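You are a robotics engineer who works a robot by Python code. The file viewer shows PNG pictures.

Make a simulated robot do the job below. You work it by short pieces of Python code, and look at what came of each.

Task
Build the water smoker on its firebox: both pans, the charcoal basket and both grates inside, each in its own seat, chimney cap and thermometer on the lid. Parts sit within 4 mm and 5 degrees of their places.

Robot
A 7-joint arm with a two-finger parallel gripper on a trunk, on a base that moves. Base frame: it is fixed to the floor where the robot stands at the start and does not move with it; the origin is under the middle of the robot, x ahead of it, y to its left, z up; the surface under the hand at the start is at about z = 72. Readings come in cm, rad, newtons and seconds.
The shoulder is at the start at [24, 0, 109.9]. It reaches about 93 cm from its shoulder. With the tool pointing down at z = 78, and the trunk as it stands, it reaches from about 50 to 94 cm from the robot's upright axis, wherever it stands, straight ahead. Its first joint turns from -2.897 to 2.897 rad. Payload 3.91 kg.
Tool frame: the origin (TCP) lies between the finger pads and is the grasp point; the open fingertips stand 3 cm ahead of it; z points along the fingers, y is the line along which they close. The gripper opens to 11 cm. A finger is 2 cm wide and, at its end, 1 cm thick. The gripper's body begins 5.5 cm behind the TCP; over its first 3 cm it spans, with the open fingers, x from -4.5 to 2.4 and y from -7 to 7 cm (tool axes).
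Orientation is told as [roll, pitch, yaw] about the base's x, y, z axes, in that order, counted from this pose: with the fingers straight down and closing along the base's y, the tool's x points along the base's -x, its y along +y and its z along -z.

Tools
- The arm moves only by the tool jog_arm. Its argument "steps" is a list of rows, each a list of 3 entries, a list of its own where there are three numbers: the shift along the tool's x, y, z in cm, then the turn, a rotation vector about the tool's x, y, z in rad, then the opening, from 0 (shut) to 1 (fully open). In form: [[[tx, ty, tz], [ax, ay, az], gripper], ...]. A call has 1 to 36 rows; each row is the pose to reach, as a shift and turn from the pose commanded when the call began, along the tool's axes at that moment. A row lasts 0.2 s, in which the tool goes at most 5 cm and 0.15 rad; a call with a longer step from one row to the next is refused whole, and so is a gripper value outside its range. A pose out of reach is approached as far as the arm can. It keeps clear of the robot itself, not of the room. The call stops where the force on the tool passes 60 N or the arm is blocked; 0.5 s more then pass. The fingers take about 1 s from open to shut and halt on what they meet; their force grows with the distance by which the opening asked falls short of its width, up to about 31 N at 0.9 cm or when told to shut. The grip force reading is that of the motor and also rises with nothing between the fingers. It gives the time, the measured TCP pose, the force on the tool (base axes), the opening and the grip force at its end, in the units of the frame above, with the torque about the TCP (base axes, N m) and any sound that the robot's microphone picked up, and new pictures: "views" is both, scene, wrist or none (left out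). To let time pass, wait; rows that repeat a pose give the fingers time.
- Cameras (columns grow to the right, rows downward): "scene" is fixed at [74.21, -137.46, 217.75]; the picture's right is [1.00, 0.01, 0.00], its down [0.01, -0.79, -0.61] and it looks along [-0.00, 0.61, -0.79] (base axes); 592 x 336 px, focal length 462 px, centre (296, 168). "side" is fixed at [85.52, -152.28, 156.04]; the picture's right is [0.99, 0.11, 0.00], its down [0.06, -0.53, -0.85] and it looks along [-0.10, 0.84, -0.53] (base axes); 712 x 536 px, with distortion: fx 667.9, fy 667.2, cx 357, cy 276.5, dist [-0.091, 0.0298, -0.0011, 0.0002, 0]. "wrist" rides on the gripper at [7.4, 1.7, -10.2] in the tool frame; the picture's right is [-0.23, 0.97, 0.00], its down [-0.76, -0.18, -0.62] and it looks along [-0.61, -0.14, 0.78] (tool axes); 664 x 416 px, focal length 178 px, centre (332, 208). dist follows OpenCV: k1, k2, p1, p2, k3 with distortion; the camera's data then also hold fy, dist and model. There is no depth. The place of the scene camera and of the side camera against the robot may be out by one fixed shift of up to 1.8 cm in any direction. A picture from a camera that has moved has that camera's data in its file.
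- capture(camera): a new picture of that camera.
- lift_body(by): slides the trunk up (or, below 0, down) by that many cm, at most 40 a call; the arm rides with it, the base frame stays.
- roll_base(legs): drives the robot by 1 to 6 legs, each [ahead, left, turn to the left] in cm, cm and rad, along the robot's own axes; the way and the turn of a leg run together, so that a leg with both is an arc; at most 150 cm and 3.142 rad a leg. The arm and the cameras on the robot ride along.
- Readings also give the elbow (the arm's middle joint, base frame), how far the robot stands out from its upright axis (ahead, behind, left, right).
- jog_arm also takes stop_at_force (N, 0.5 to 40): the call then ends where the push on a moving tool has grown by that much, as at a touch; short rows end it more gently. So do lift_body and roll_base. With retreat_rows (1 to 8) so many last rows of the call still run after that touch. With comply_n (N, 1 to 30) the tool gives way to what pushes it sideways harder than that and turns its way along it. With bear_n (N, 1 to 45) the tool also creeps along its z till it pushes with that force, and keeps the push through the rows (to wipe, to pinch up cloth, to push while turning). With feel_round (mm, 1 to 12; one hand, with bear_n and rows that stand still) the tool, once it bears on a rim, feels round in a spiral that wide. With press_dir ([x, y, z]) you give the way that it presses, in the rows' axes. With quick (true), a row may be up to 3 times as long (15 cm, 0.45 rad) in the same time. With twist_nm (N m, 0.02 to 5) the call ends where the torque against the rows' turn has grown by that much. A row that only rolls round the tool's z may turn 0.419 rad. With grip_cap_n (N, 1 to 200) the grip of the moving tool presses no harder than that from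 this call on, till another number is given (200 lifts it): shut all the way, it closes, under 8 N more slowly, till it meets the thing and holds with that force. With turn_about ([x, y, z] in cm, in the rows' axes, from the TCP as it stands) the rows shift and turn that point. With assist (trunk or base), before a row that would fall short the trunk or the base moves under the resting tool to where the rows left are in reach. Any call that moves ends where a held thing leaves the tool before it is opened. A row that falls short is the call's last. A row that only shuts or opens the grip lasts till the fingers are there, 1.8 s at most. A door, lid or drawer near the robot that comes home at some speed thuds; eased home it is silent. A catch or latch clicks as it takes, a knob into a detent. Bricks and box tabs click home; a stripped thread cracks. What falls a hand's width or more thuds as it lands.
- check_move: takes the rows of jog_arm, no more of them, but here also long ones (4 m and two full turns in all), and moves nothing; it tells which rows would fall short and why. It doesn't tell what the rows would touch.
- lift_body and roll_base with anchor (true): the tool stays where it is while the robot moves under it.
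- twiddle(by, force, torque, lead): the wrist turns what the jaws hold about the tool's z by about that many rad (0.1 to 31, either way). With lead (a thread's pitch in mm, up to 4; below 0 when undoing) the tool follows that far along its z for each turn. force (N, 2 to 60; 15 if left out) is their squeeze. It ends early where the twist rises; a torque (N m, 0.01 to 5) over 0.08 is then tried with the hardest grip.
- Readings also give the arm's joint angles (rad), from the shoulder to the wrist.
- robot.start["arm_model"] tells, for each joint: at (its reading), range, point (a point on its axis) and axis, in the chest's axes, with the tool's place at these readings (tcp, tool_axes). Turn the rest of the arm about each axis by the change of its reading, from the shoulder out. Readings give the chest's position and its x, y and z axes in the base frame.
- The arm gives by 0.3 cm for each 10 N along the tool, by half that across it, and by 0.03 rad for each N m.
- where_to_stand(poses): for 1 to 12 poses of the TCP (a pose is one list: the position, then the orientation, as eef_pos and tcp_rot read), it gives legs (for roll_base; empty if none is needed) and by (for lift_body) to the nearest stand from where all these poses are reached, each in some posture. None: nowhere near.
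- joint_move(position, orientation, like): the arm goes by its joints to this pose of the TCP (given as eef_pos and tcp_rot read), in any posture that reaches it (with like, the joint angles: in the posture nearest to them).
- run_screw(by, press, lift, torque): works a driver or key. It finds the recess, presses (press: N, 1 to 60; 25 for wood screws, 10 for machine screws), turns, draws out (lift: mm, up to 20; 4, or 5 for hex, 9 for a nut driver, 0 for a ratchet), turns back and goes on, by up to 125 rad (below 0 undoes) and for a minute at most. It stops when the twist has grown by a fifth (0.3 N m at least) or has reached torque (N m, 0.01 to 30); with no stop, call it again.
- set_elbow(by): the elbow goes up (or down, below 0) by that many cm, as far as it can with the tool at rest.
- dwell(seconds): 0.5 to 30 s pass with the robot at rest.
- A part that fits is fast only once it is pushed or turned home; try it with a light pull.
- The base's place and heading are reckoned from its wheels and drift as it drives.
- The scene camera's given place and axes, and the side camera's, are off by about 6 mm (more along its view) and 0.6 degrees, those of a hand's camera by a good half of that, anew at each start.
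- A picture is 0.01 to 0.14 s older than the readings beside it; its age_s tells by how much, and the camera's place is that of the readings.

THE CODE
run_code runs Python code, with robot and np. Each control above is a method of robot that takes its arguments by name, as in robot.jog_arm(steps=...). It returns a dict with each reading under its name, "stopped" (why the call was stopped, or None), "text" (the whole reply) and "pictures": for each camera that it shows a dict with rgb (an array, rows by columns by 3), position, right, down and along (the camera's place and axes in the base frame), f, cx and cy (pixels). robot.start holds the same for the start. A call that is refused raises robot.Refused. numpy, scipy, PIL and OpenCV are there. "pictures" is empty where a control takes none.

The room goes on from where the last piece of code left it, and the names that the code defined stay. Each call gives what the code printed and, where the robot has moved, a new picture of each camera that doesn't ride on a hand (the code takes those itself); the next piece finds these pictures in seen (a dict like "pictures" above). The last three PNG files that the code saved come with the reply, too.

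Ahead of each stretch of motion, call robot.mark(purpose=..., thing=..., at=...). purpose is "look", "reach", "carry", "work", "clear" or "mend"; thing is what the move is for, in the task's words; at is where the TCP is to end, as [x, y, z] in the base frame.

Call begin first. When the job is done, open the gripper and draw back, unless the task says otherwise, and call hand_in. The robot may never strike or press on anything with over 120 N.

Request:
begin()

```text
The code runs in /workdir/runs/start0.
t: 0.0
eef_pos: [63.79, 12.21, 106.32]
tcp_rot: [0.002, 0.001, 0.001]
ft_force: [0.0, 0.3, 0.1]
wrist_torque: [0.01, 0.01, -0.02]
finger_gap: 11.02
gripper_force: 0.0
joint angles: [-1.267, 1.621, 1.143, 1.995, 1.337, 1.936, 2.358]
elbow: [37.65, 33.24, 113.23]
trunk travel left (down, up): [-61.4, 6.8]
robot x, y, heading: [0.04, 0.17, -0.004]
stands out: [69.0, 34.0, 40.2, 34.0]
chest position: [14.05, -0.01, 109.91]
chest axes: [[1.0, 0.0, 0.0], [0.0, 1.0, 0.0], [0.0, 0.0, 1.0]]
at 0 s; pictures: scene, side
```

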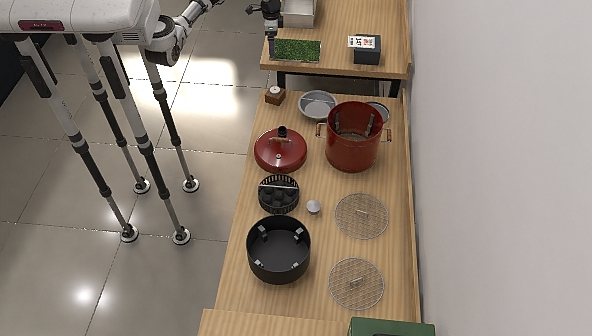

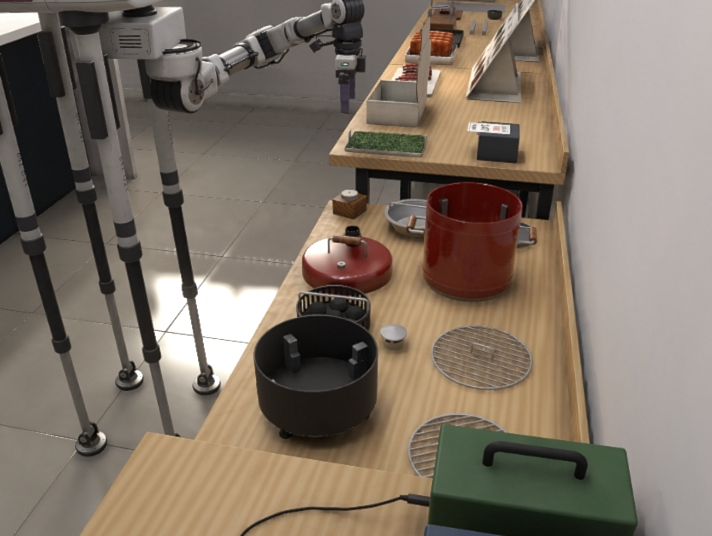

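```python
import cv2, json
from PIL import Image
s=robot.start
print(s.keys())
for k,v in s.items():
    if k not in('pictures',): print(k, v)
for k,p in s['pictures'].items():
    print(k,{a:(b if a!='rgb' else b.shape) for a,b in p.items()})
def save(img,name,crop=None,sc=1):
    if crop: 
        x0,y0,x1,y1=crop; img=img[y0:y1,x0:x1]
    img=cv2.resize(np.ascontiguousarray(img).astype(np.uint8),None,fx=sc,fy=sc,interpolation=cv2.INTER_CUBIC)
    Image.fromarray(img).save(name)
w=robot.capture(camera='wrist')
print(w['text'])
save(s['pictures']['scene']['rgb'],'a.png',(220,70,430,330),5)
save(s['pictures']['side']['rgb'],'b.png',(240,160,570,490),4)
save(w['pictures']['wrist']['rgb'],'c.png',None,2)
```

```text
dict_keys(['stopped', 'text', 't', 'eef_pos', 'tcp_rot', 'ft_force', 'wrist_torque', 'finger_gap', 'gripper_force', 'joint angles', 'elbow', 'trunk travel left (down, up)', 'robot x, y, heading', 'stands out', 'chest position', 'chest axes', 'pictures', 'arm_model'])
stopped None
text t: 0.0
eef_pos: [63.79, 12.21, 106.32]
tcp_rot: [0.002, 0.001, 0.001]
ft_force: [0.0, 0.3, 0.1]
wrist_torque: [0.01, 0.01, -0.02]
finger_gap: 11.02
gripper_force: 0.0
joint angles: [-1.267, 1.621, 1.143, 1.995, 1.337, 1.936, 2.358]
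elbow: [37.65, 33.24, 113.23]
trunk travel left (down, up): [-61.4, 6.8]
robot x, y, heading: [0.04, 0.17, -0.004]
stands out: [69.0, 34.0, 40.2, 34.0]
chest position: [14.05, -0.01, 109.91]
chest axes: [[1.0, 0.0, 0.0], [0.0, 1.0, 0.0], [0.0, 0.0, 1.0]]
t 0.0
eef_pos [63.79, 12.21, 106.32]
tcp_rot [0.002, 0.001, 0.001]
ft_force [0.0, 0.3, 0.1]
wrist_torque [0.01, 0.01, -0.02]
finger_gap 11.02
gripper_force 0.0
joint angles [-1.267, 1.621, 1.143, 1.995, 1.337, 1.936, 2.358]
elbow [37.65, 33.24, 113.23]
trunk travel left (down, up) [-61.4, 6.8]
robot x, y, heading [0.04, 0.17, -0.004]
stands out [69.0, 34.0, 40.2, 34.0]
chest position [14.05, -0.01, 109.91]
chest axes [[1.0, 0.0, 0.0], [0.0, 1.0, 0.0], [0.0, 0.0, 1.0]]
arm_model {'at': [-1.26728, 1.62176, 1.14284, 1.99543, 1.33622, 1.9354, 2.35881], 'range': [[-2.86234, 2.86234], [-1.15192, 2.16421], [-2.56563, 2.56563], [0.03491, 2.56563], [-2.86234, 2.86234], [-2.00713, 2.00713], [-3.00197, 3.00197]], 'point': [[10.0, 0.0, 10.0], [10.0, 0.0, 0.0], [13.22, 10.29, 0.55], [23.79, 33.28, 3.3], [33.63, 28.33, 8.17], [49.84, 12.2, 16.9], [49.84, 12.2, 9.9]], 'axis': [[0.0, 0.0, -1.0], [0.9543, -0.2989, 0.0], [0.2986, 0.953, 0.051], [0.4099, -0.0798, -0.9086], [0.6623, -0.6589, 0.3567], [0.7053, 0.7089, 0.0001], [0.0001, 0.0, -1.0]], 'slides': [False, False, False, False, False, False, False], 'tcp': [49.85, 12.2, -3.6], 'tool_axes': [[-1.0, 0.0, -0.0001], [0.0, 1.0, 0.0], [0.0001, 0.0, -1.0]]}
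scene {'position': array([  74.21, -137.46,  217.75]), 'right': array([1.    , 0.0074, 0.    ]), 'down': array([ 0.0058, -0.7907, -0.6121]), 'along': array([-0.0045,  0.6121, -0.7908]), 'f': 461.6, 'cx': 296.0, 'cy': 168.0, 'age_s': 0.079, 'rgb': (336, 592, 3)}
wrist {'position': array([ 56.46,  13.98, 116.43]), 'right': array([ 2.277e-01,  9.737e-01, -4.000e-04]), 'down': array([ 0.7613, -0.1778,  0.6235]), 'along': array([ 0.6071, -0.1423, -0.7818]), 'f': 178.1, 'cx': 332.0, 'cy': 208.0, 'age_s': 0.043, 'rgb': (416, 664, 3)}
side {'position': array([  85.52, -152.28,  156.04]), 'right': array([0.9934, 0.1149, 0.    ]), 'down': array([ 0.0609, -0.5262, -0.8482]), 'along': array([-0.0975,  0.8426, -0.5297]), 'f': 667.9, 'cx': 357.0, 'cy': 276.5, 'fy': 667.2, 'dist': array([-0.091 ,  0.0298, -0.0011,  0.0002,  0.    ]), 'model': 'radial', 'age_s': 0.052, 'rgb': (536, 712, 3)}
taken
at 0 s; pictures: a.png, b.png, c.png
```

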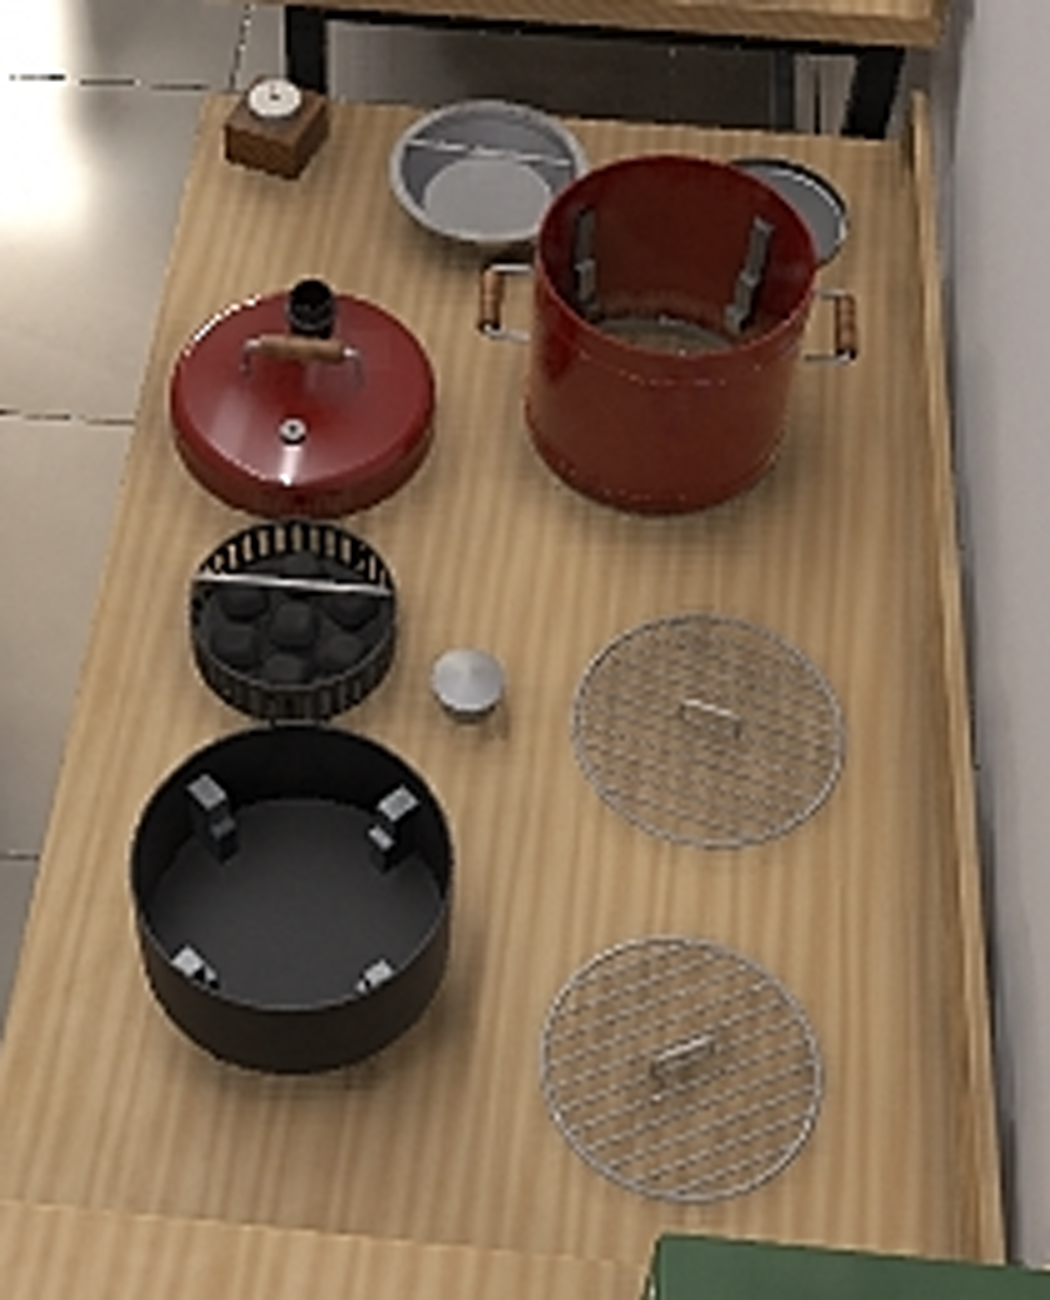

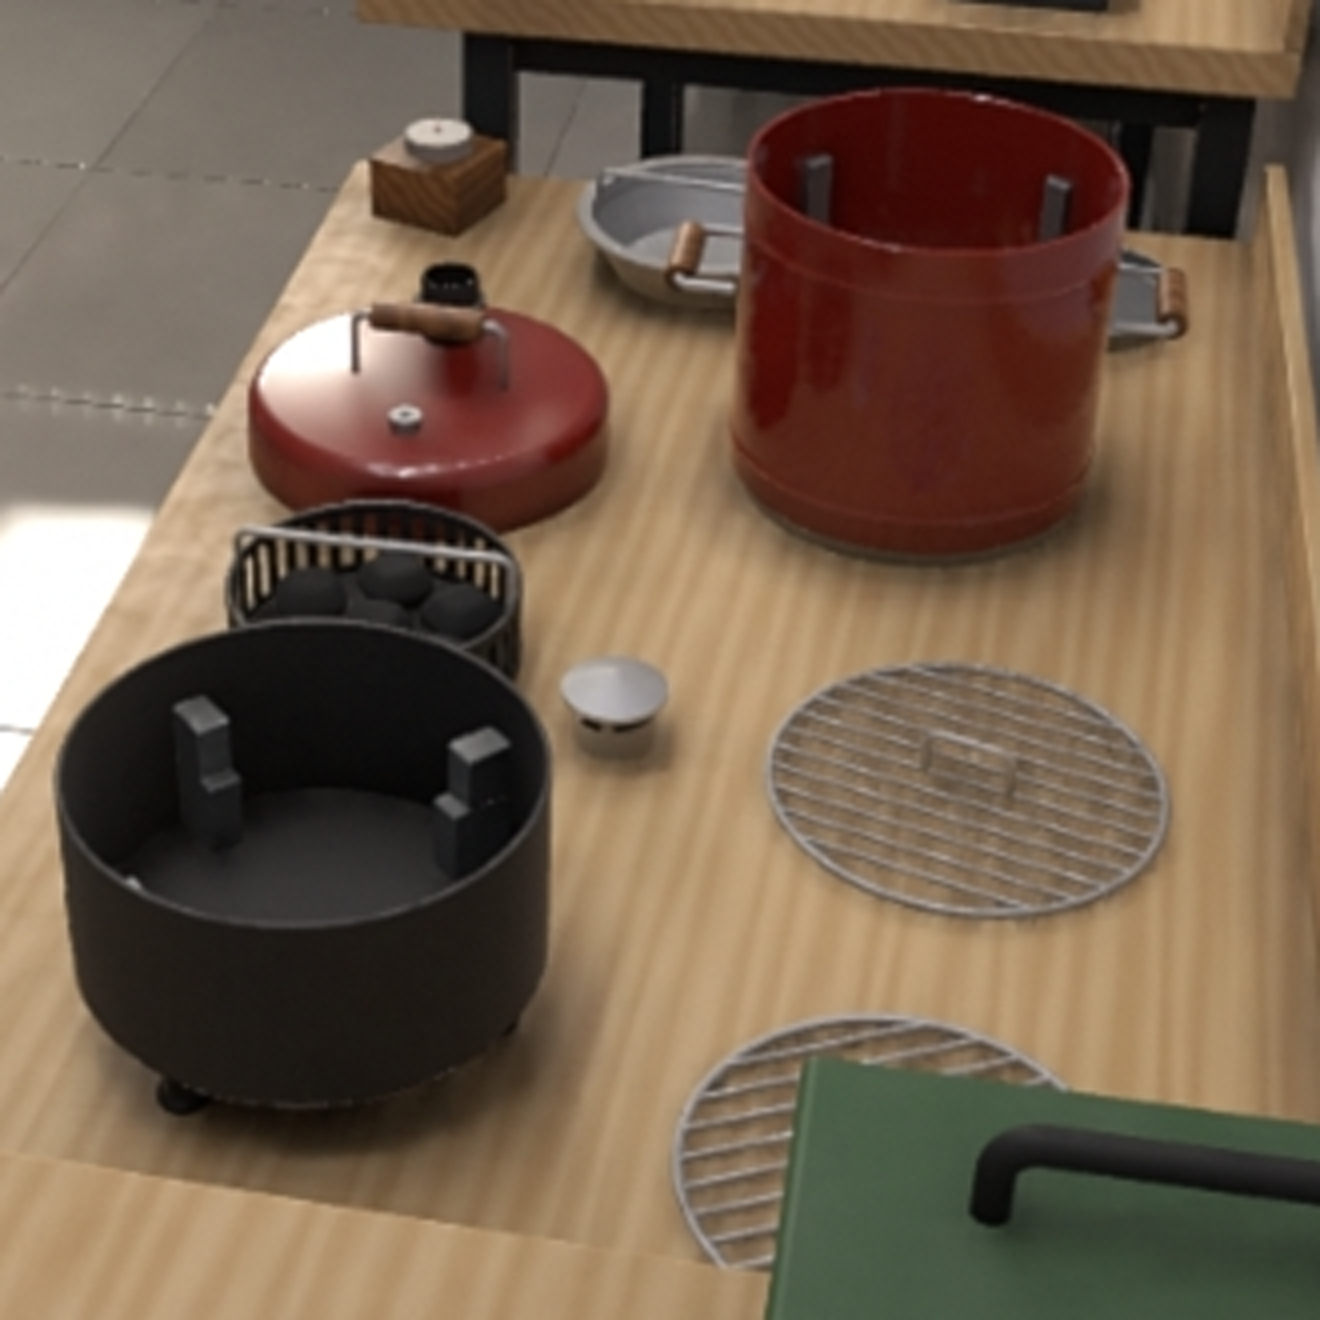

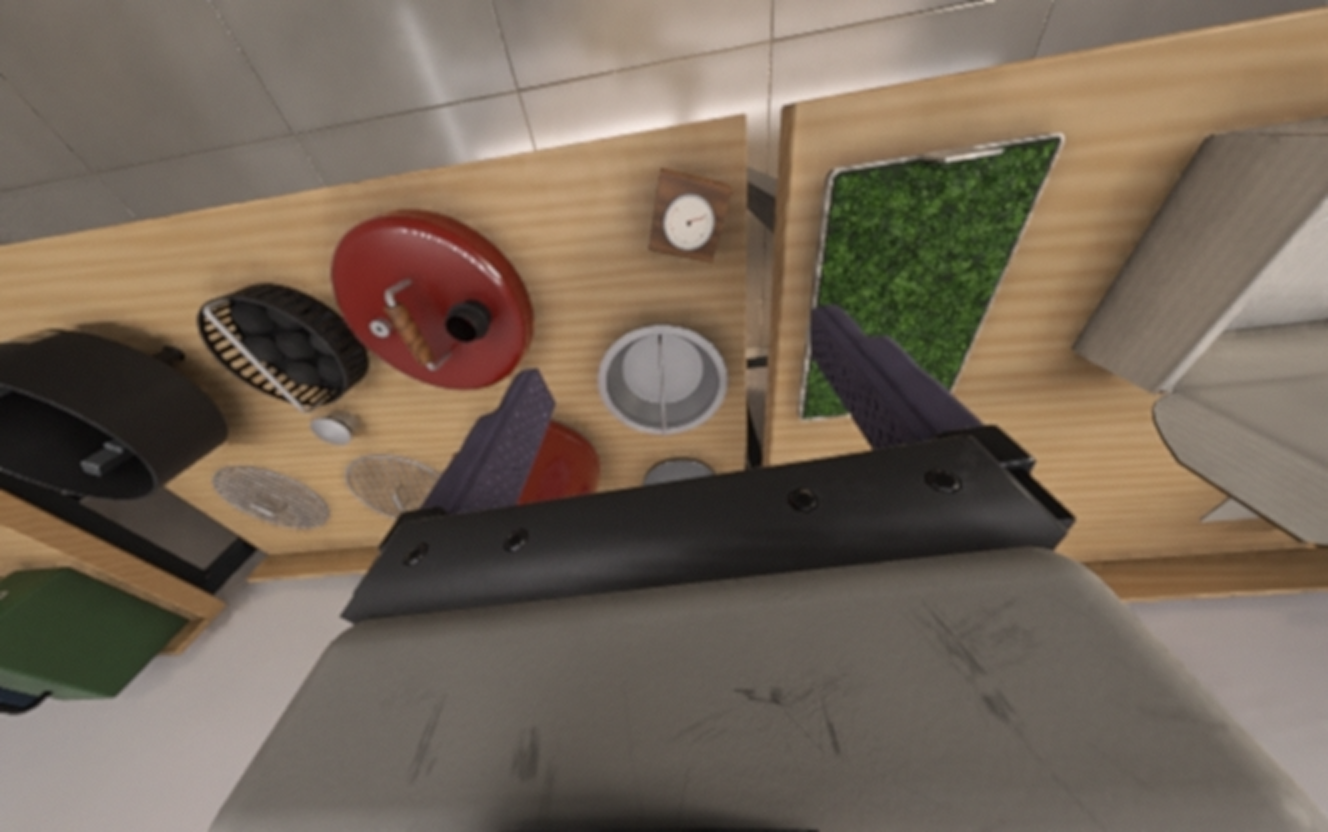

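```python
from scipy.spatial.transform import Rotation as Rot
from scipy.optimize import least_squares
P0=dict(s['pictures'])
def proj(p,X):
    X=np.atleast_2d(np.array(X,float))-p['position']
    x=X@p['right']/(X@p['along']); y=X@p['down']/(X@p['along'])
    if 'dist' in p:
        k1,k2,p1,p2,k3=p['dist']; r2=x*x+y*y; g=1+k1*r2+k2*r2**2+k3*r2**3
        x,y=x*g+2*p1*x*y+p2*(r2+2*x*x), y*g+p1*(r2+2*y*y)+2*p2*x*y
    return np.c_[p['cx']+p['f']*x,p['cy']+p.get('fy',p['f'])*y]
def ray(p,uv):
    x=(uv[0]-p['cx'])/p['f']; y=(uv[1]-p['cy'])/p.get('fy',p['f'])
    if 'dist' in p:
        K=np.array([[p['f'],0,p['cx']],[0,p['fy'],p['cy']],[0,0,1]])
        x,y=cv2.undistortPoints(np.array([[uv]],float),K,np.array(p['dist']))[0,0]
    d=p['along']+x*p['right']+y*p['down']; return np.array(p['position']),d/np.linalg.norm(d)
def onz(p,uv,z):
    o,d=ray(p,uv); return o+d*(z-o[2])/d[2]
def tri(obs):
    A=np.zeros((3,3));b=np.zeros(3)
    for p,uv in obs:
        o,d=ray(p,uv);M=np.eye(3)-np.outer(d,d);A+=M;b+=M@o
    X=np.linalg.solve(A,b)
    return X,[np.round(proj(p,X)[0]-uv,1) for p,uv in obs]
np.set_printoptions(precision=2,suppress=True,linewidth=150)
A=lambda x,y:(P0['scene'],(220+x/5,70+y/5)); B=lambda x,y:(P0['side'],(240+x/4,160+y/4)); C=lambda x,y:(P0['wrist'],(x/2,y/2))
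for n,o in dict(thermo=[A(274,97),B(438,131),C(689,222)],port=[A(292,429),B(404,413),C(379,328)],chim=[A(311,295),B(450,275),C(463,322)],
  cap=[A(468,678),B(614,680),C(331,430)],corner=[A(207,96),B(358,163),C(745,115)],lidh=[A(302,348),B(428,320),C(409,335)],
  g1=[A(711,710),B(971,747)],bask=[A(292,583),B(375,543),C(256,360)],panbarL=[A(407,141),B(604,172),C(660,335)]).items():
    print(n,*tri(o))
```

```text
thermo [63.82 14.76 77.95] [array([ 0.2, -0.3]), array([-1.1,  0.6]), array([0.2, 1.2])]
port [ 66.53 -22.6   77.51] [array([ 0.2, -0.6]), array([-1.3,  1.1]), array([0.4, 0.9])]
chim [ 67.63 -10.79  80.18] [array([-0.2, -0.6]), array([-1.8,  1.4]), array([1.1, 2.3])]
cap [ 80.02 -44.05  75.18] [array([ 0.1, -1.1]), array([-1.9,  2.5]), array([0.4, 1.2])]
corner [57.13 21.73 71.79] [array([ 0.1, -0.6]), array([-0.7,  0.8]), array([-0.3,  1. ])]
lidh [ 67.22 -17.02  80.65] [array([ 0.1, -0.4]), array([-1.3,  0.8]), array([0.6, 1.1])]
g1 [ 97.81 -47.47  75.7 ] [array([ 0.7, -0.1]), array([-1.4,  0.1])]
bask [ 66.86 -38.46  78.99] [array([-0.3, -0.7]), array([-3.1,  1.6]), array([2.6, 2.8])]
panbarL [75.36  9.37 77.77] [array([-0.2, -0.2]), array([-2.3,  1.5]), array([1.3, 3.1])]
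at 0 s; pictures: none, as the robot has not moved
```

```python
def circ(c,r,n=180):
    t=np.linspace(0,2*np.pi,n,endpoint=False); return np.c_[c[0]+r*np.cos(t),c[1]+r*np.sin(t),np.full(n,c[2])]
def fitcirc(obs,x0,z=None,r=None):
    def un(v):
        v=np.array(v)
        if z is not None: v[2]=z
        if r is not None: v[3]=r
        return v
    def f(v):
        v=un(v); out=[]
        for p,uv in obs:
            X=onz(p,uv,v[2]); d=X[:2]-v[:2]; n=np.linalg.norm(d)
            out.append(n-v[3])
        return out
    o=least_squares(f,x0); return un(o.x),np.std(o.fun)
def Ls(F,pts): return [F(*q) for q in pts]
print('firebox',fitcirc(Ls(A,[(132,865),(453,868),(295,725),(290,1008)])+Ls(B,[(57,780),(550,770),(305,621),(290,924)]),[66,-60,85,10]))
print('barrel',fitcirc(Ls(A,[(537,255),(817,255),(677,155),(677,357)])+Ls(B,[(746,165),(1130,185),(930,89),(940,255)]),[93,-20,90,10]))
print('grate1',fitcirc(Ls(A,[(575,722),(843,738),(703,615),(715,846)])+Ls(B,[(771,775),(1166,800),(955,664),(985,913)]),[97,-47,73,9]))
print('grate2',fitcirc(Ls(A,[(544,1065),(821,1075),(675,938),(690,1200)])+Ls(B,[(677,1160),(880,1017),(725,1265),(1060,1085)]),[97,-70,73,9]))
print('pan',fitcirc(Ls(A,[(391,170),(490,100),(490,248),(585,160)])+Ls(B,[(578,210),(700,156)])+Ls(C,[(598,380),(727,380),(662,325),(662,434)]),[82,10,76,7]))
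print('basket',fitcirc(Ls(A,[(192,605),(397,610),(295,521),(295,690)])+Ls(B,[(228,590),(521,600),(380,501)]),[66,-38,76,7]))
save(P0['scene']['rgb'],'a.png',(290,80,400,180),10)
save(P0['side']['rgb'],'b.png',(375,170,550,310),7)
save(P0['wrist']['rgb'],'c.png',(250,140,400,260),8)
```

```text
firebox (array([ 68.37, -65.89,  86.66,  10.19]), np.float64(0.20323243121274104))
barrel (array([ 95.57, -18.4 ,  92.97,  10.41]), np.float64(0.1473927712829032))
grate1 (array([ 97.82, -47.69,  73.81,   9.75]), np.float64(0.20442505043557638))
grate2 (array([ 93.91, -74.01,  74.12,   9.02]), np.float64(0.19265047094761764))
pan (array([82.67,  7.5 , 76.25,  8.76]), np.float64(0.3965441679348617))
basket (array([ 67.45, -39.74,  77.88,   7.62]), np.float64(0.20325374372675648))
at 0 s; pictures: a.png, b.png, c.png
```

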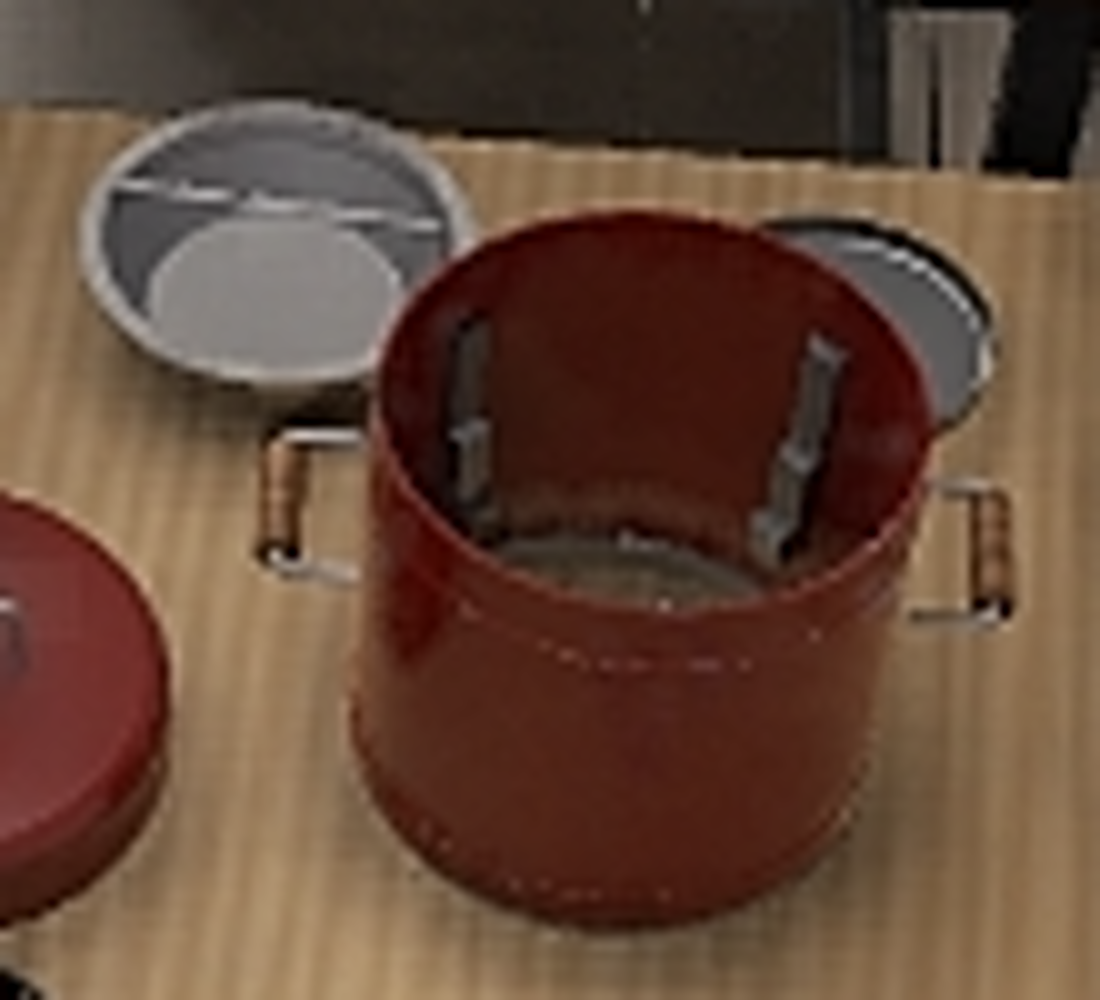

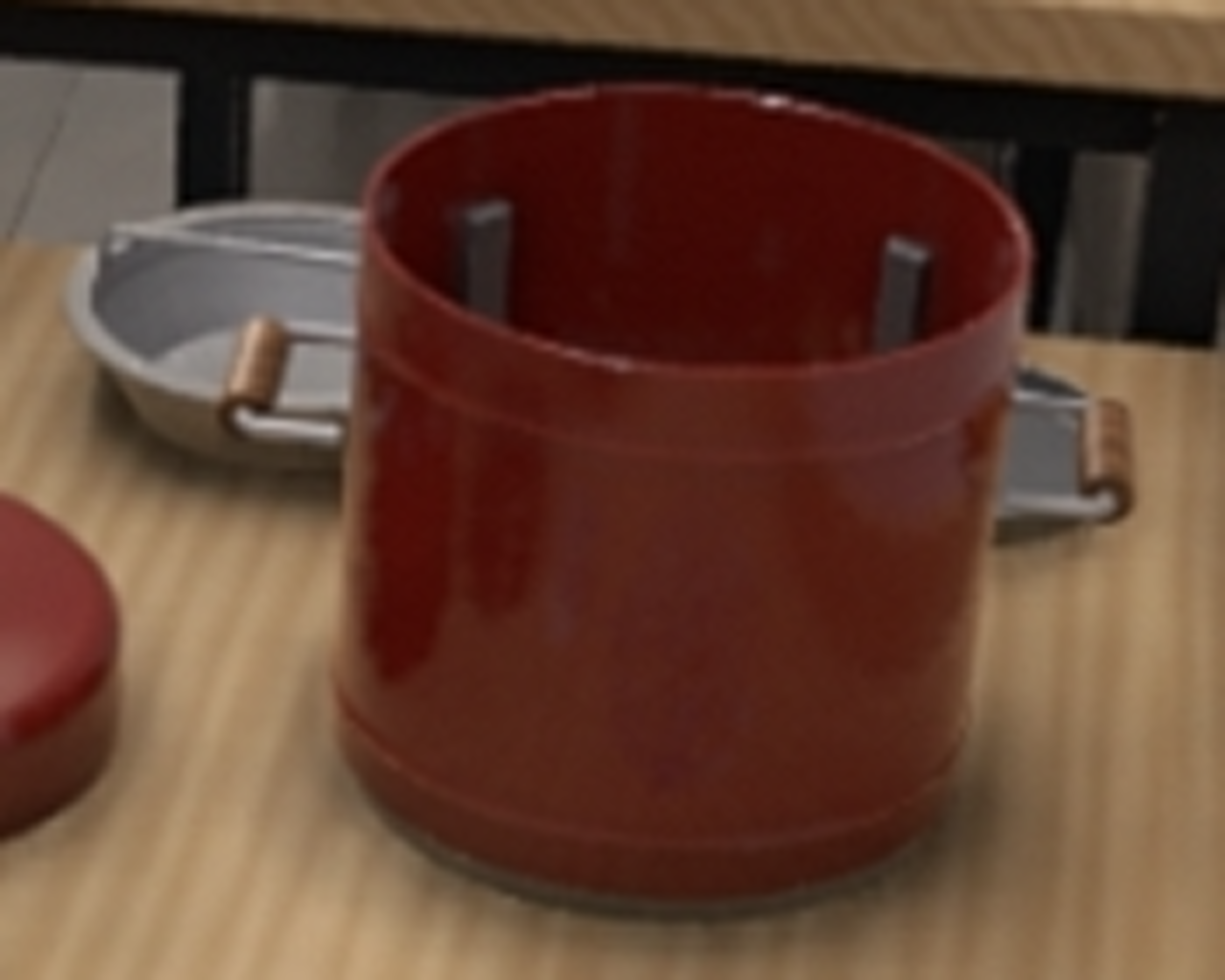

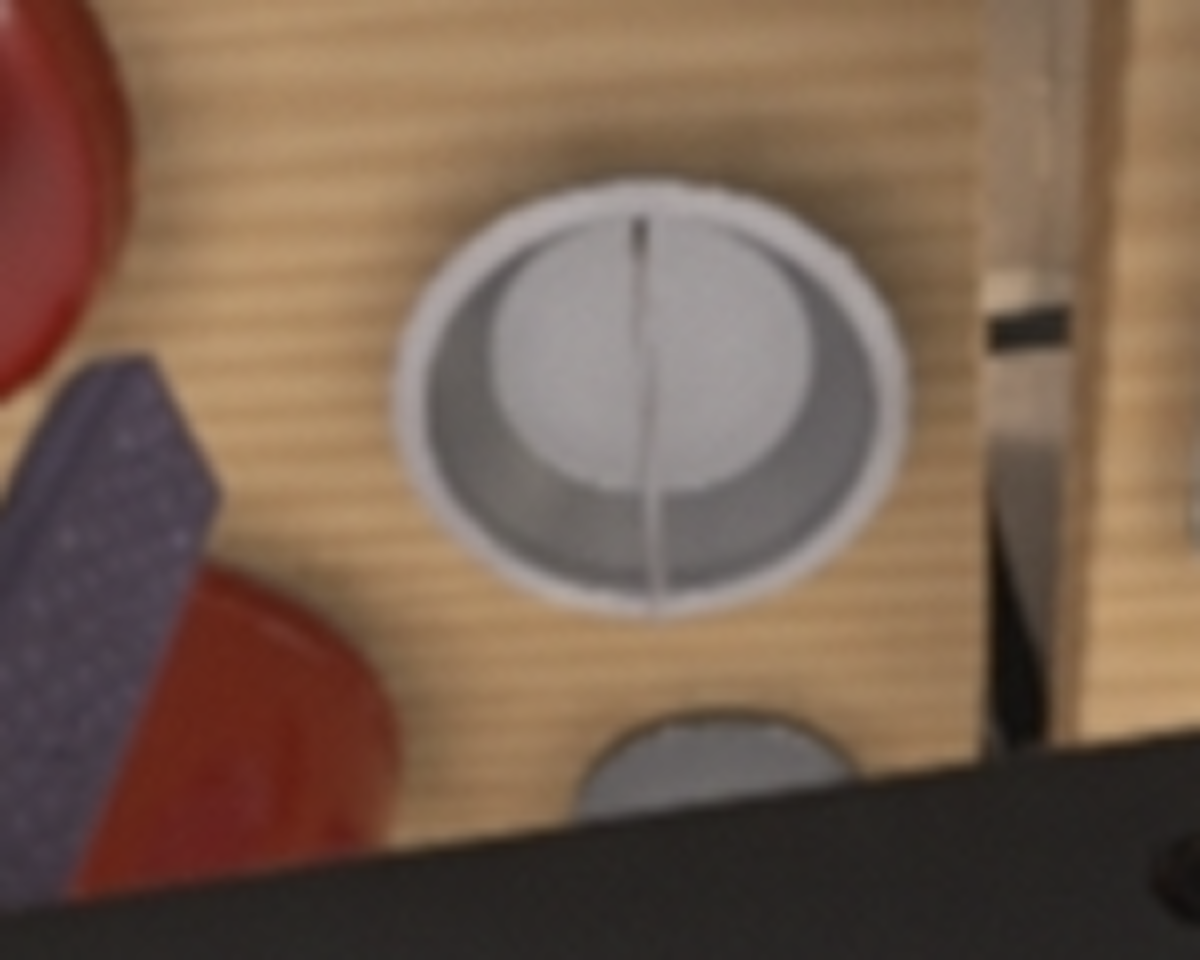

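```python
sc=P0['scene'];sd=P0['side']
for uv in [(191,185),(181,237),(142,186),(129,233)]: print('foot',onz(sc,uv,1))
for uv in [(261.4,89.2),(240,185),(215,308),(400,98),(412,315)]: print('edge',onz(sc,uv,72.5))
print(tri([(sc,(204,309)),(sd,(147,433))]))
print(tri([(sc,(351,317)),(sd,(442,424))]))
print(tri([(sc,(260,63)),(sd,(330,156)),C(792,105)]))
A2=lambda x,y:(sc,(290+x/10,80+y/10)); C2=lambda x,y:(P0['wrist'],(250+x/8,140+y/8))
print('ash',fitcirc(Ls(A2,[(770,222),(830,218),(920,245),(990,320),(975,400),(940,435)])+Ls(C2,[(578,815),(620,740),(715,708),(810,730),(858,775)]),[100,5,74,7],z=74))
for poses in ([[101,6,77,0,0,0],[68,-66,82,0,0,0]],[[101,6,77,0,0,0],[68,-66,82,0,0,0],[94,-74,77,0,0,0],[68,-66,122,0,0,0],[67,-40,80,0,0,0],[67,-17,82,0,0,0],[64,15,80,0,0,0]]):
    print(robot.where_to_stand(poses=poses)['text'])
save(sd['rgb'],'a.png',(280,0,400,130),8)
save(sd['rgb'],'b.png',(0,0,356,536),2.5)
save(sc['rgb'],'c.png',(0,0,320,260),4)
```

```text
foot [12.45 17.45  1.  ]
foot [ 12.11 -16.58   1.  ]
foot [-15.69  16.53   1.  ]
foot [-16.12 -14.36   1.  ]
edge [57.18 20.53 72.5 ]
edge [ 51.78 -33.51  72.5 ]
edge [ 47.7  -82.27  72.5 ]
edge [119.98  15.22  72.5 ]
edge [110.85 -84.1   72.5 ]
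(array([ 47.33, -87.8 ,  86.57]), [array([ 0.8, -0.5]), array([-1.8,  0.5])])
(array([ 88.48, -94.86, 100.21]), [array([ 1.6, -0.2]), array([-3.5,  0.3])])
(array([57.31, 22.54, 85.72]), [array([0.2, 0.6]), array([-1.2, -0.5]), array([1.2, 2.5])])
ash (array([106.24,   4.6 ,  74.  ,   7.21]), np.float64(0.666388179013495))
legs: [[30.0, -15.0, 0.0]]
by: 0.0
legs: None
by: None
at 0 s; pictures: scene, side, a.png, b.png, c.png
```

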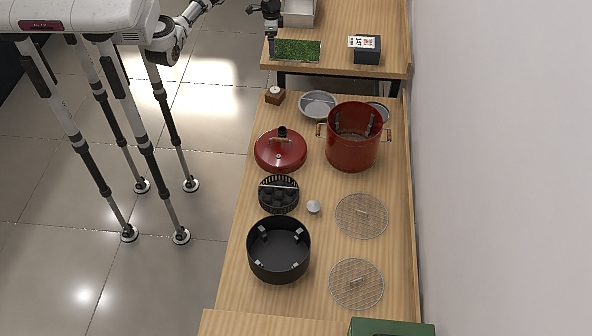

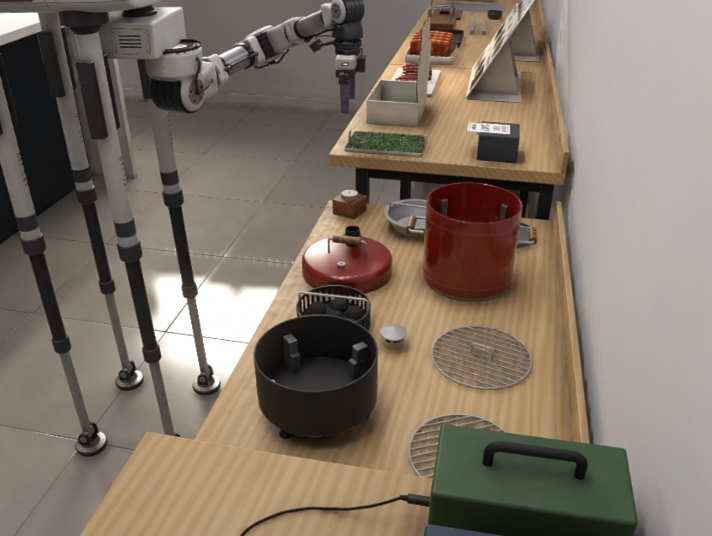

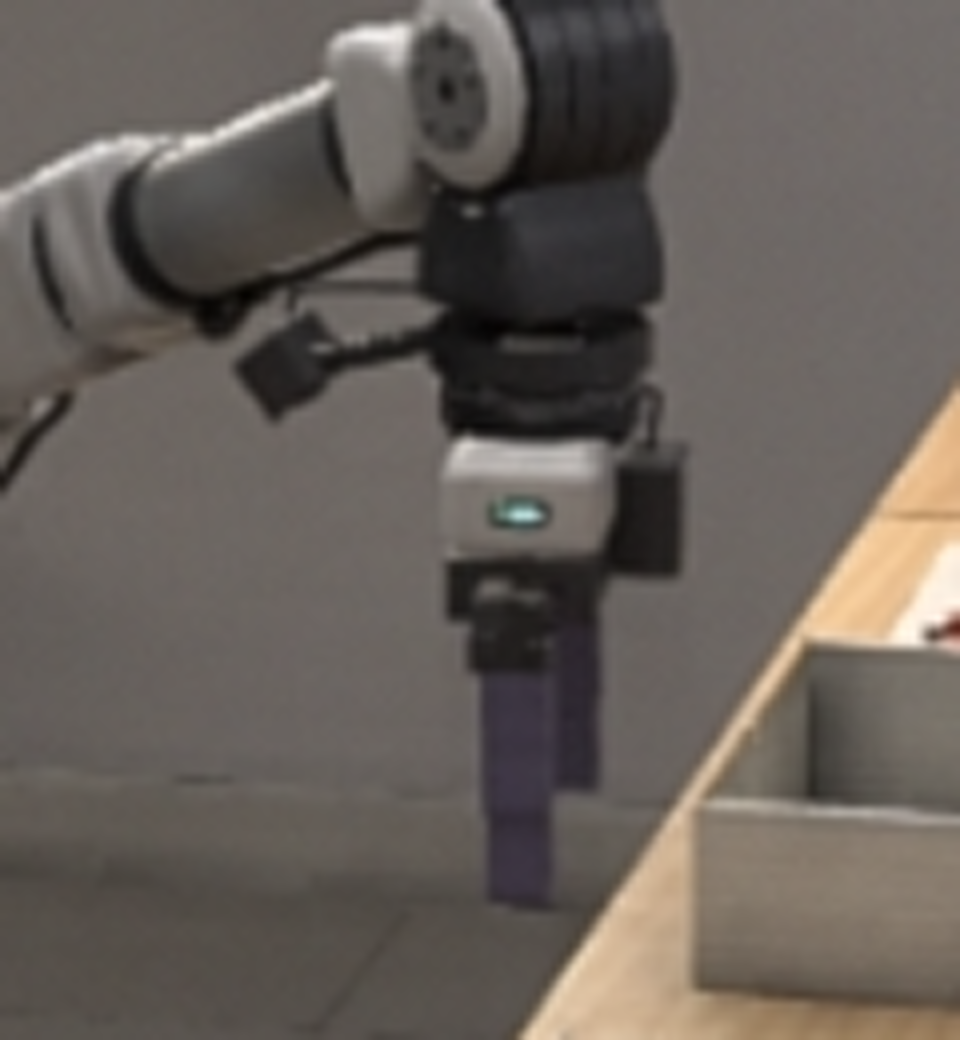

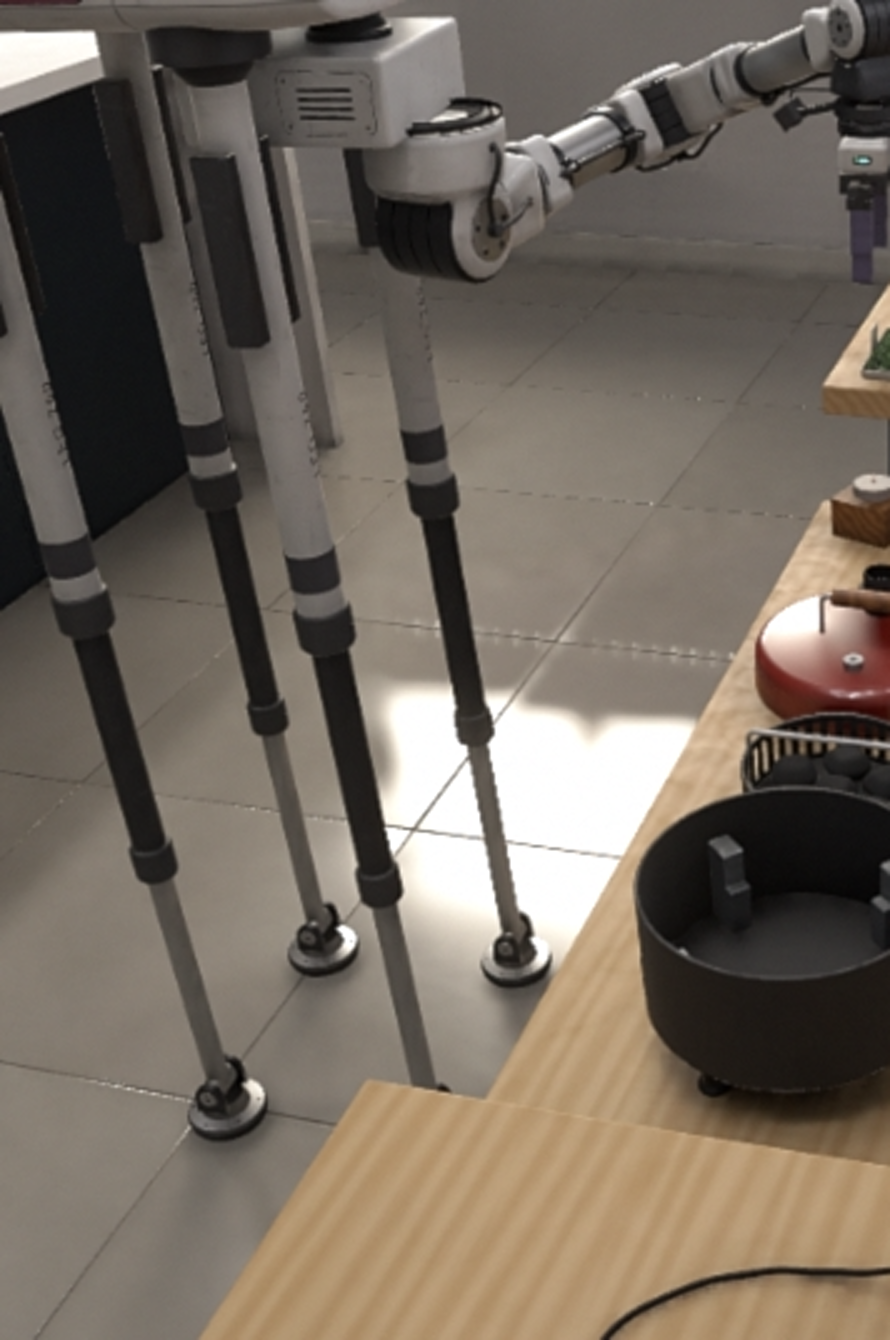

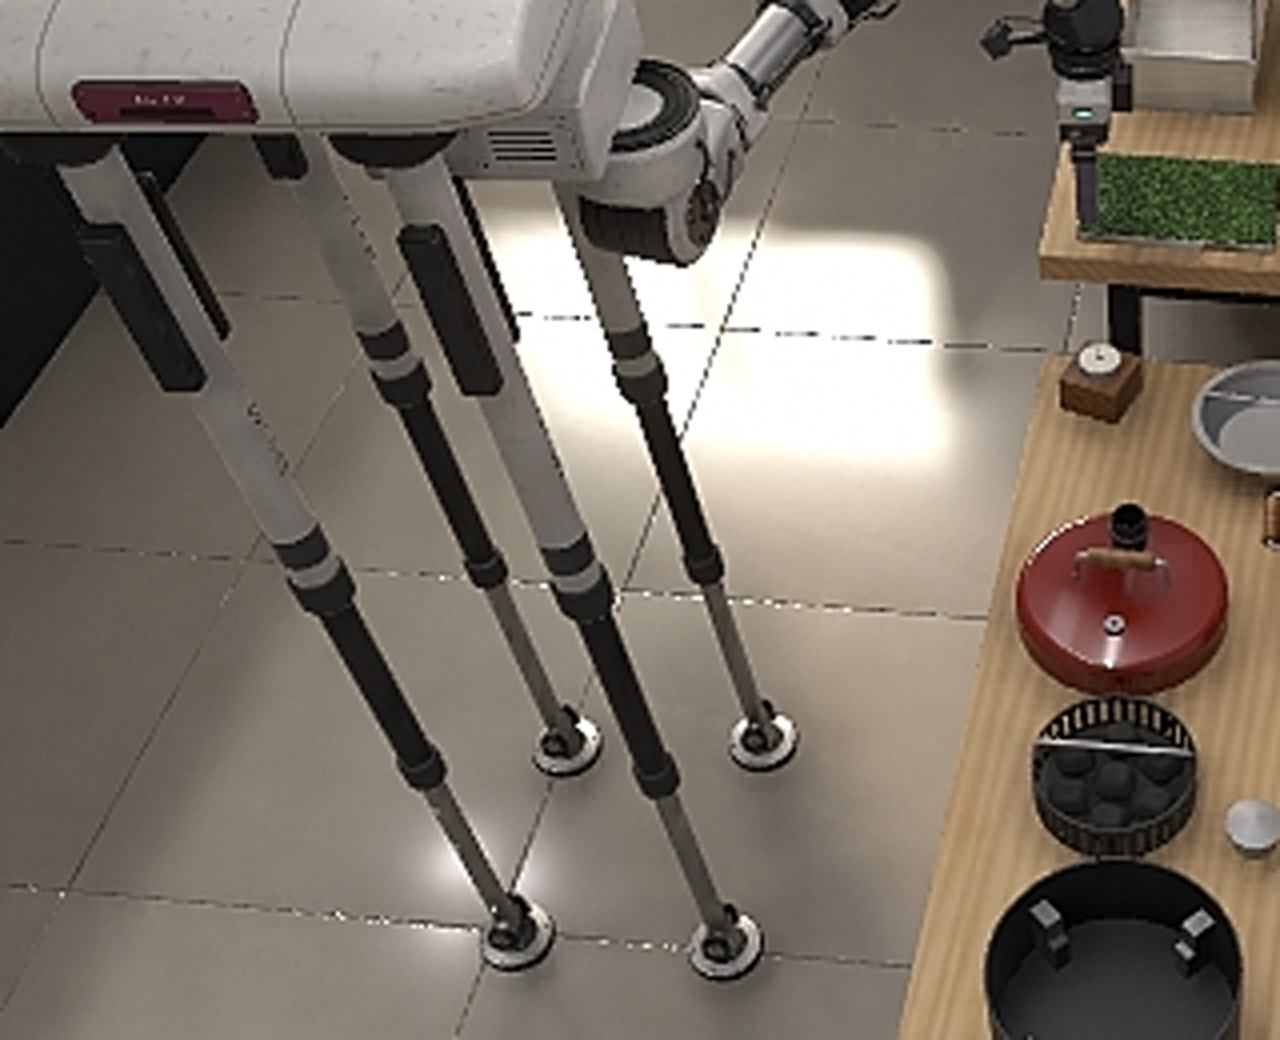

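```python
from scipy.spatial.transform import Slerp
R0=np.diag([-1.,1,-1])
def RR(rpy): return Rot.from_euler('xyz',rpy).as_matrix()@R0
def Ry(yaw): return RR([0,0,yaw])
def rpy(R): return Rot.from_matrix(R@R0).as_euler('xyz')
last=s; W={}
def show(r):
    global last; last=r
    print({k:r.get(k) for k in ['stopped','t','eef_pos','tcp_rot','ft_force','wrist_torque','finger_gap','gripper_force','elbow','joint angles','chest position']})
    ex=[l for l in r['text'].split('\n') if l.split(':')[0] not in s]
    if ex: print(ex)
def wcap(name):
    p=dict(robot.capture(camera='wrist')['pictures']['wrist']); p['tcp']=np.array(last['eef_pos']); p['R']=RR(last['tcp_rot']); p['gap']=last['finger_gap']; p['q']=last['joint angles']; p['chest']=last['chest position']; W[name]=p; return p
wcap('start')
robot.mark(purpose='reach',thing='ash pan',at=[80.8,-4.8,106.3])
r=robot.roll_base(legs=[[17,-17,0]]); show(r); print(r['robot x, y, heading'])
p=wcap('s1'); save(p['rgb'],'a.png',None,2)
print(robot.check_move(steps=[[[-20,9,15],[0,0,0],1],[[-22,10,29],[0,0,0],1]]))
```

```text
{'stopped': None, 't': 2.3, 'eef_pos': [81.17, -4.87, 106.23], 'tcp_rot': [0.002, 0.001, 0.001], 'ft_force': [-0.2, 0.2, 0.3], 'wrist_torque': [-0.02, -0.02, 0.01], 'finger_gap': 11.02, 'gripper_force': 0.0, 'elbow': [55.2, 16.1, 113.18], 'joint angles': [-1.267, 1.621, 1.143, 1.995, 1.337, 1.936, 2.36], 'chest position': [31.24, -17.08, 109.89]}
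[16.98, -17.19, 0.002]
{'stopped': None, 'text': 'every row is in reach', 'every row is in reach': '', 'pictures': {}}
at 2 s; pictures: scene, side, a.png
```

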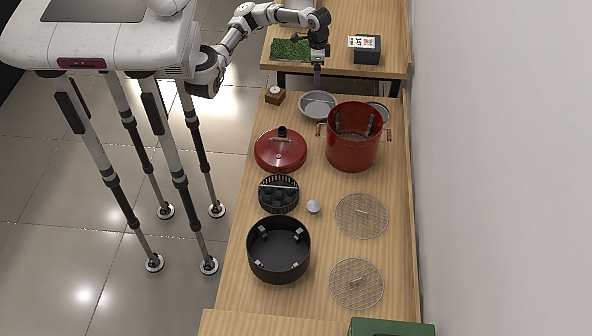

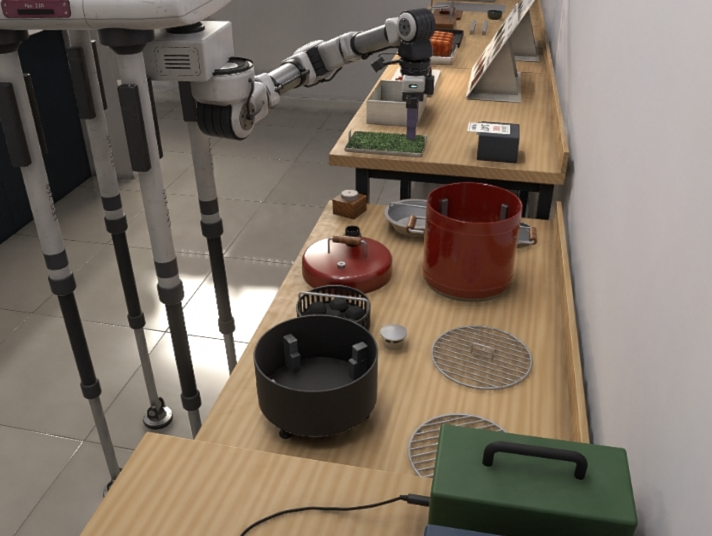

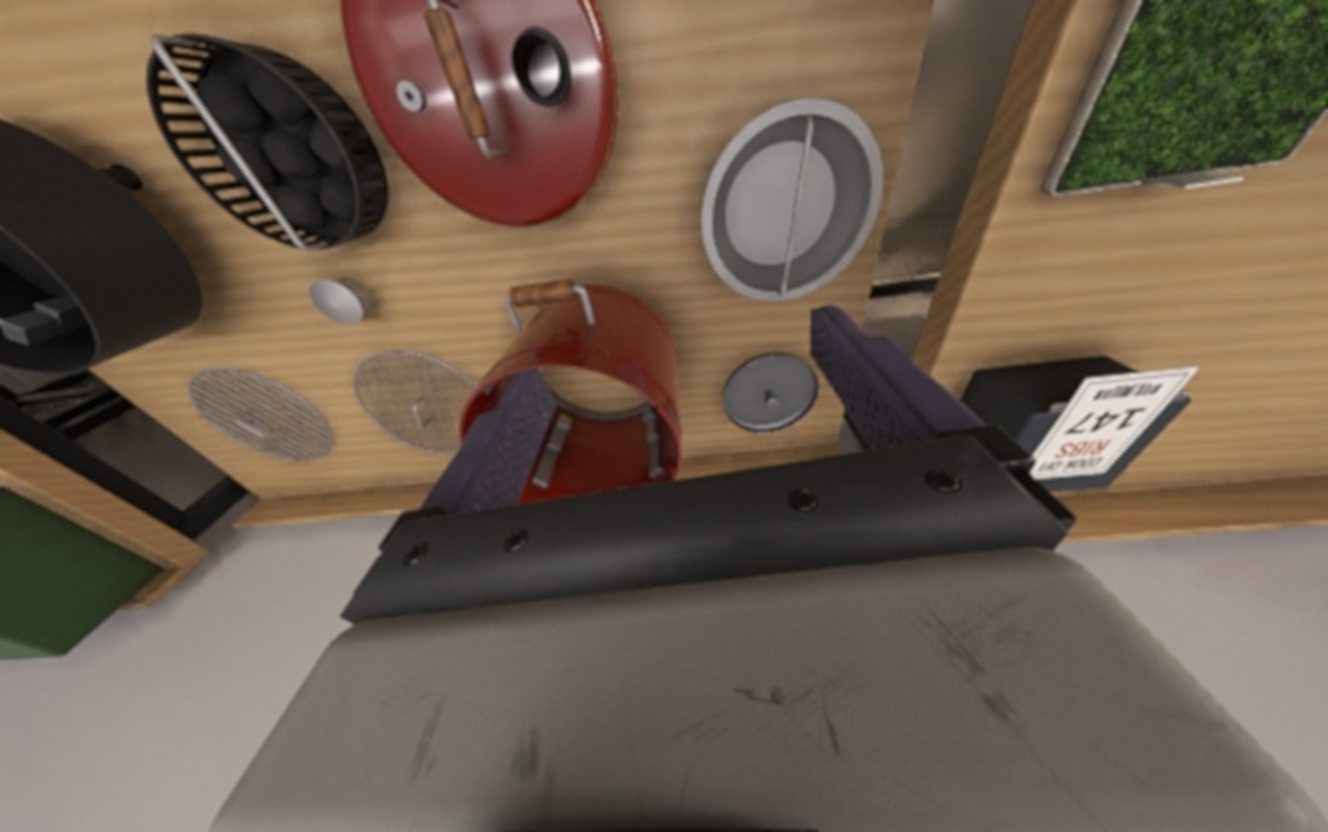

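```python
D=lambda x,y:(W['s1'],(x/2,y/2))
print('ash',fitcirc(Ls(D,[(723,400),(818,385),(778,351),(762,432)]),[100,5,74,7],z=73.5))
print('pan',fitcirc(Ls(D,[(702,222),(883,175),(812,98),(772,301)])+Ls(C,[(598,380),(727,380),(662,325),(662,434)]),[82,10,76,7]))
print('port',tri([D(410,96),C(379,328)]),tri([D(410,96),C(379,328),A(292,429),B(404,413)]))
print('cam body',tri([(sd,(315.6,45.6)),(sc,(249.3,10.5))]))
print('finger tip',tri([(sd,(280+520/8,905/8)),(sc,(1087/4,222/4))]))
save(W['s1']['rgb'],'a.png',(350,165,420,225),14)
def smooth_path(p0,Ra,g0,wps,v=22.,w=0.6,blend=6.,acc=45.):
    # wps: (pos,R or None,grip or None); returns list of (pos,R,g) each 0.2 s
    Ps=[np.array(p0,float)];Rs=[Ra];Gs=[g0]
    for q in wps:
        Ps.append(np.array(q[0],float));Rs.append(Rs[-1] if q[1] is None else q[1]);Gs.append(Gs[-1] if q[2] is None else q[2])
    L=[max(np.linalg.norm(Ps[i+1]-Ps[i]),Rot.from_matrix(Rs[i].T@Rs[i+1]).magnitude()*v/w,1e-3) for i in range(len(Ps)-1)]
    S=np.r_[0,np.cumsum(L)];Ps=np.array(Ps);sl=Slerp(S,Rot.from_matrix(Rs))
    lin=lambda u:np.array([np.interp(u,S,Ps[:,k]) for k in range(3)])
    def pos(u):
        for i in range(1,len(S)-1):
            b=min(blend,L[i-1]/2,L[i]/2)
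            if abs(u-S[i])<b:
                t=(u-S[i]+b)/(2*b); return (1-t)**2*lin(S[i]-b)+2*t*(1-t)*Ps[i]+t*t*lin(S[i]+b)
        return lin(u)
    T=S[-1];vm=min(v,np.sqrt(T*acc));ta=vm/acc;tt=T/vm+ta;n=max(1,int(np.ceil(tt/0.2)))
    out=[]
    for k in range(1,n+1):
        t=tt*k/n
        u=0.5*acc*t*t if t<ta else (T-0.5*acc*(tt-t)**2 if t>tt-ta else vm*(t-ta/2))
        u=min(max(u,0),T); out.append((pos(u),sl(u).as_matrix(),float(np.interp(u,S,Gs))))
    return out
G=1.0
def torows(path,p0,Ra): return [[(Ra.T@(p-p0)).tolist(),Rot.from_matrix(Ra.T@R).as_rotvec().tolist(),g] for p,R,g in path]
def go(wps,v=22.,blend=6.,check=False,w=0.6,acc=45.,**kw):
    global G
    p0=np.array(last['eef_pos']);Ra=RR(last['tcp_rot'])
    path=smooth_path(p0,Ra,G,wps,v=v,blend=blend,w=w,acc=acc); rows=torows(path,p0,Ra)
    assert len(rows)<=36,len(rows)
    c=robot.check_move(steps=rows)['text']
    if check or c!='every row is in reach':
        print(len(rows),c)
        if not check: raise Exception('not in reach')
        return
    r=robot.jog_arm(steps=rows,**kw); G=path[-1][2]; show(r); return r
def grip(g,**kw):
    global G
    r=robot.jog_arm(steps=[[[0,0,0],[0,0,0],g]],**kw);G=g;show(r);return r
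```

```text
ash (array([106.84,   5.14,  73.5 ,   7.05]), np.float64(0.18978163048663563))
pan (array([82.97,  7.63, 75.63,  8.82]), np.float64(0.06749197901063694))
port (array([ 66.61, -23.39,  76.5 ]), [array([-0.6, -0.3]), array([0.4, 0.1])]) (array([ 66.62, -22.7 ,  77.54]), [array([-0.4, -2. ]), array([0.2, 1.4]), array([ 0.4, -0.4]), array([-1. ,  1.2])])
cam body (array([ 55.92,  13.52, 118.08]), [array([-0.7,  0.1]), array([ 0.4, -0.1])])
finger tip (array([ 64.06,   5.53, 103.76]), [array([-1. ,  0.1]), array([ 0.6, -0.1])])
at 2 s; pictures: a.png
```

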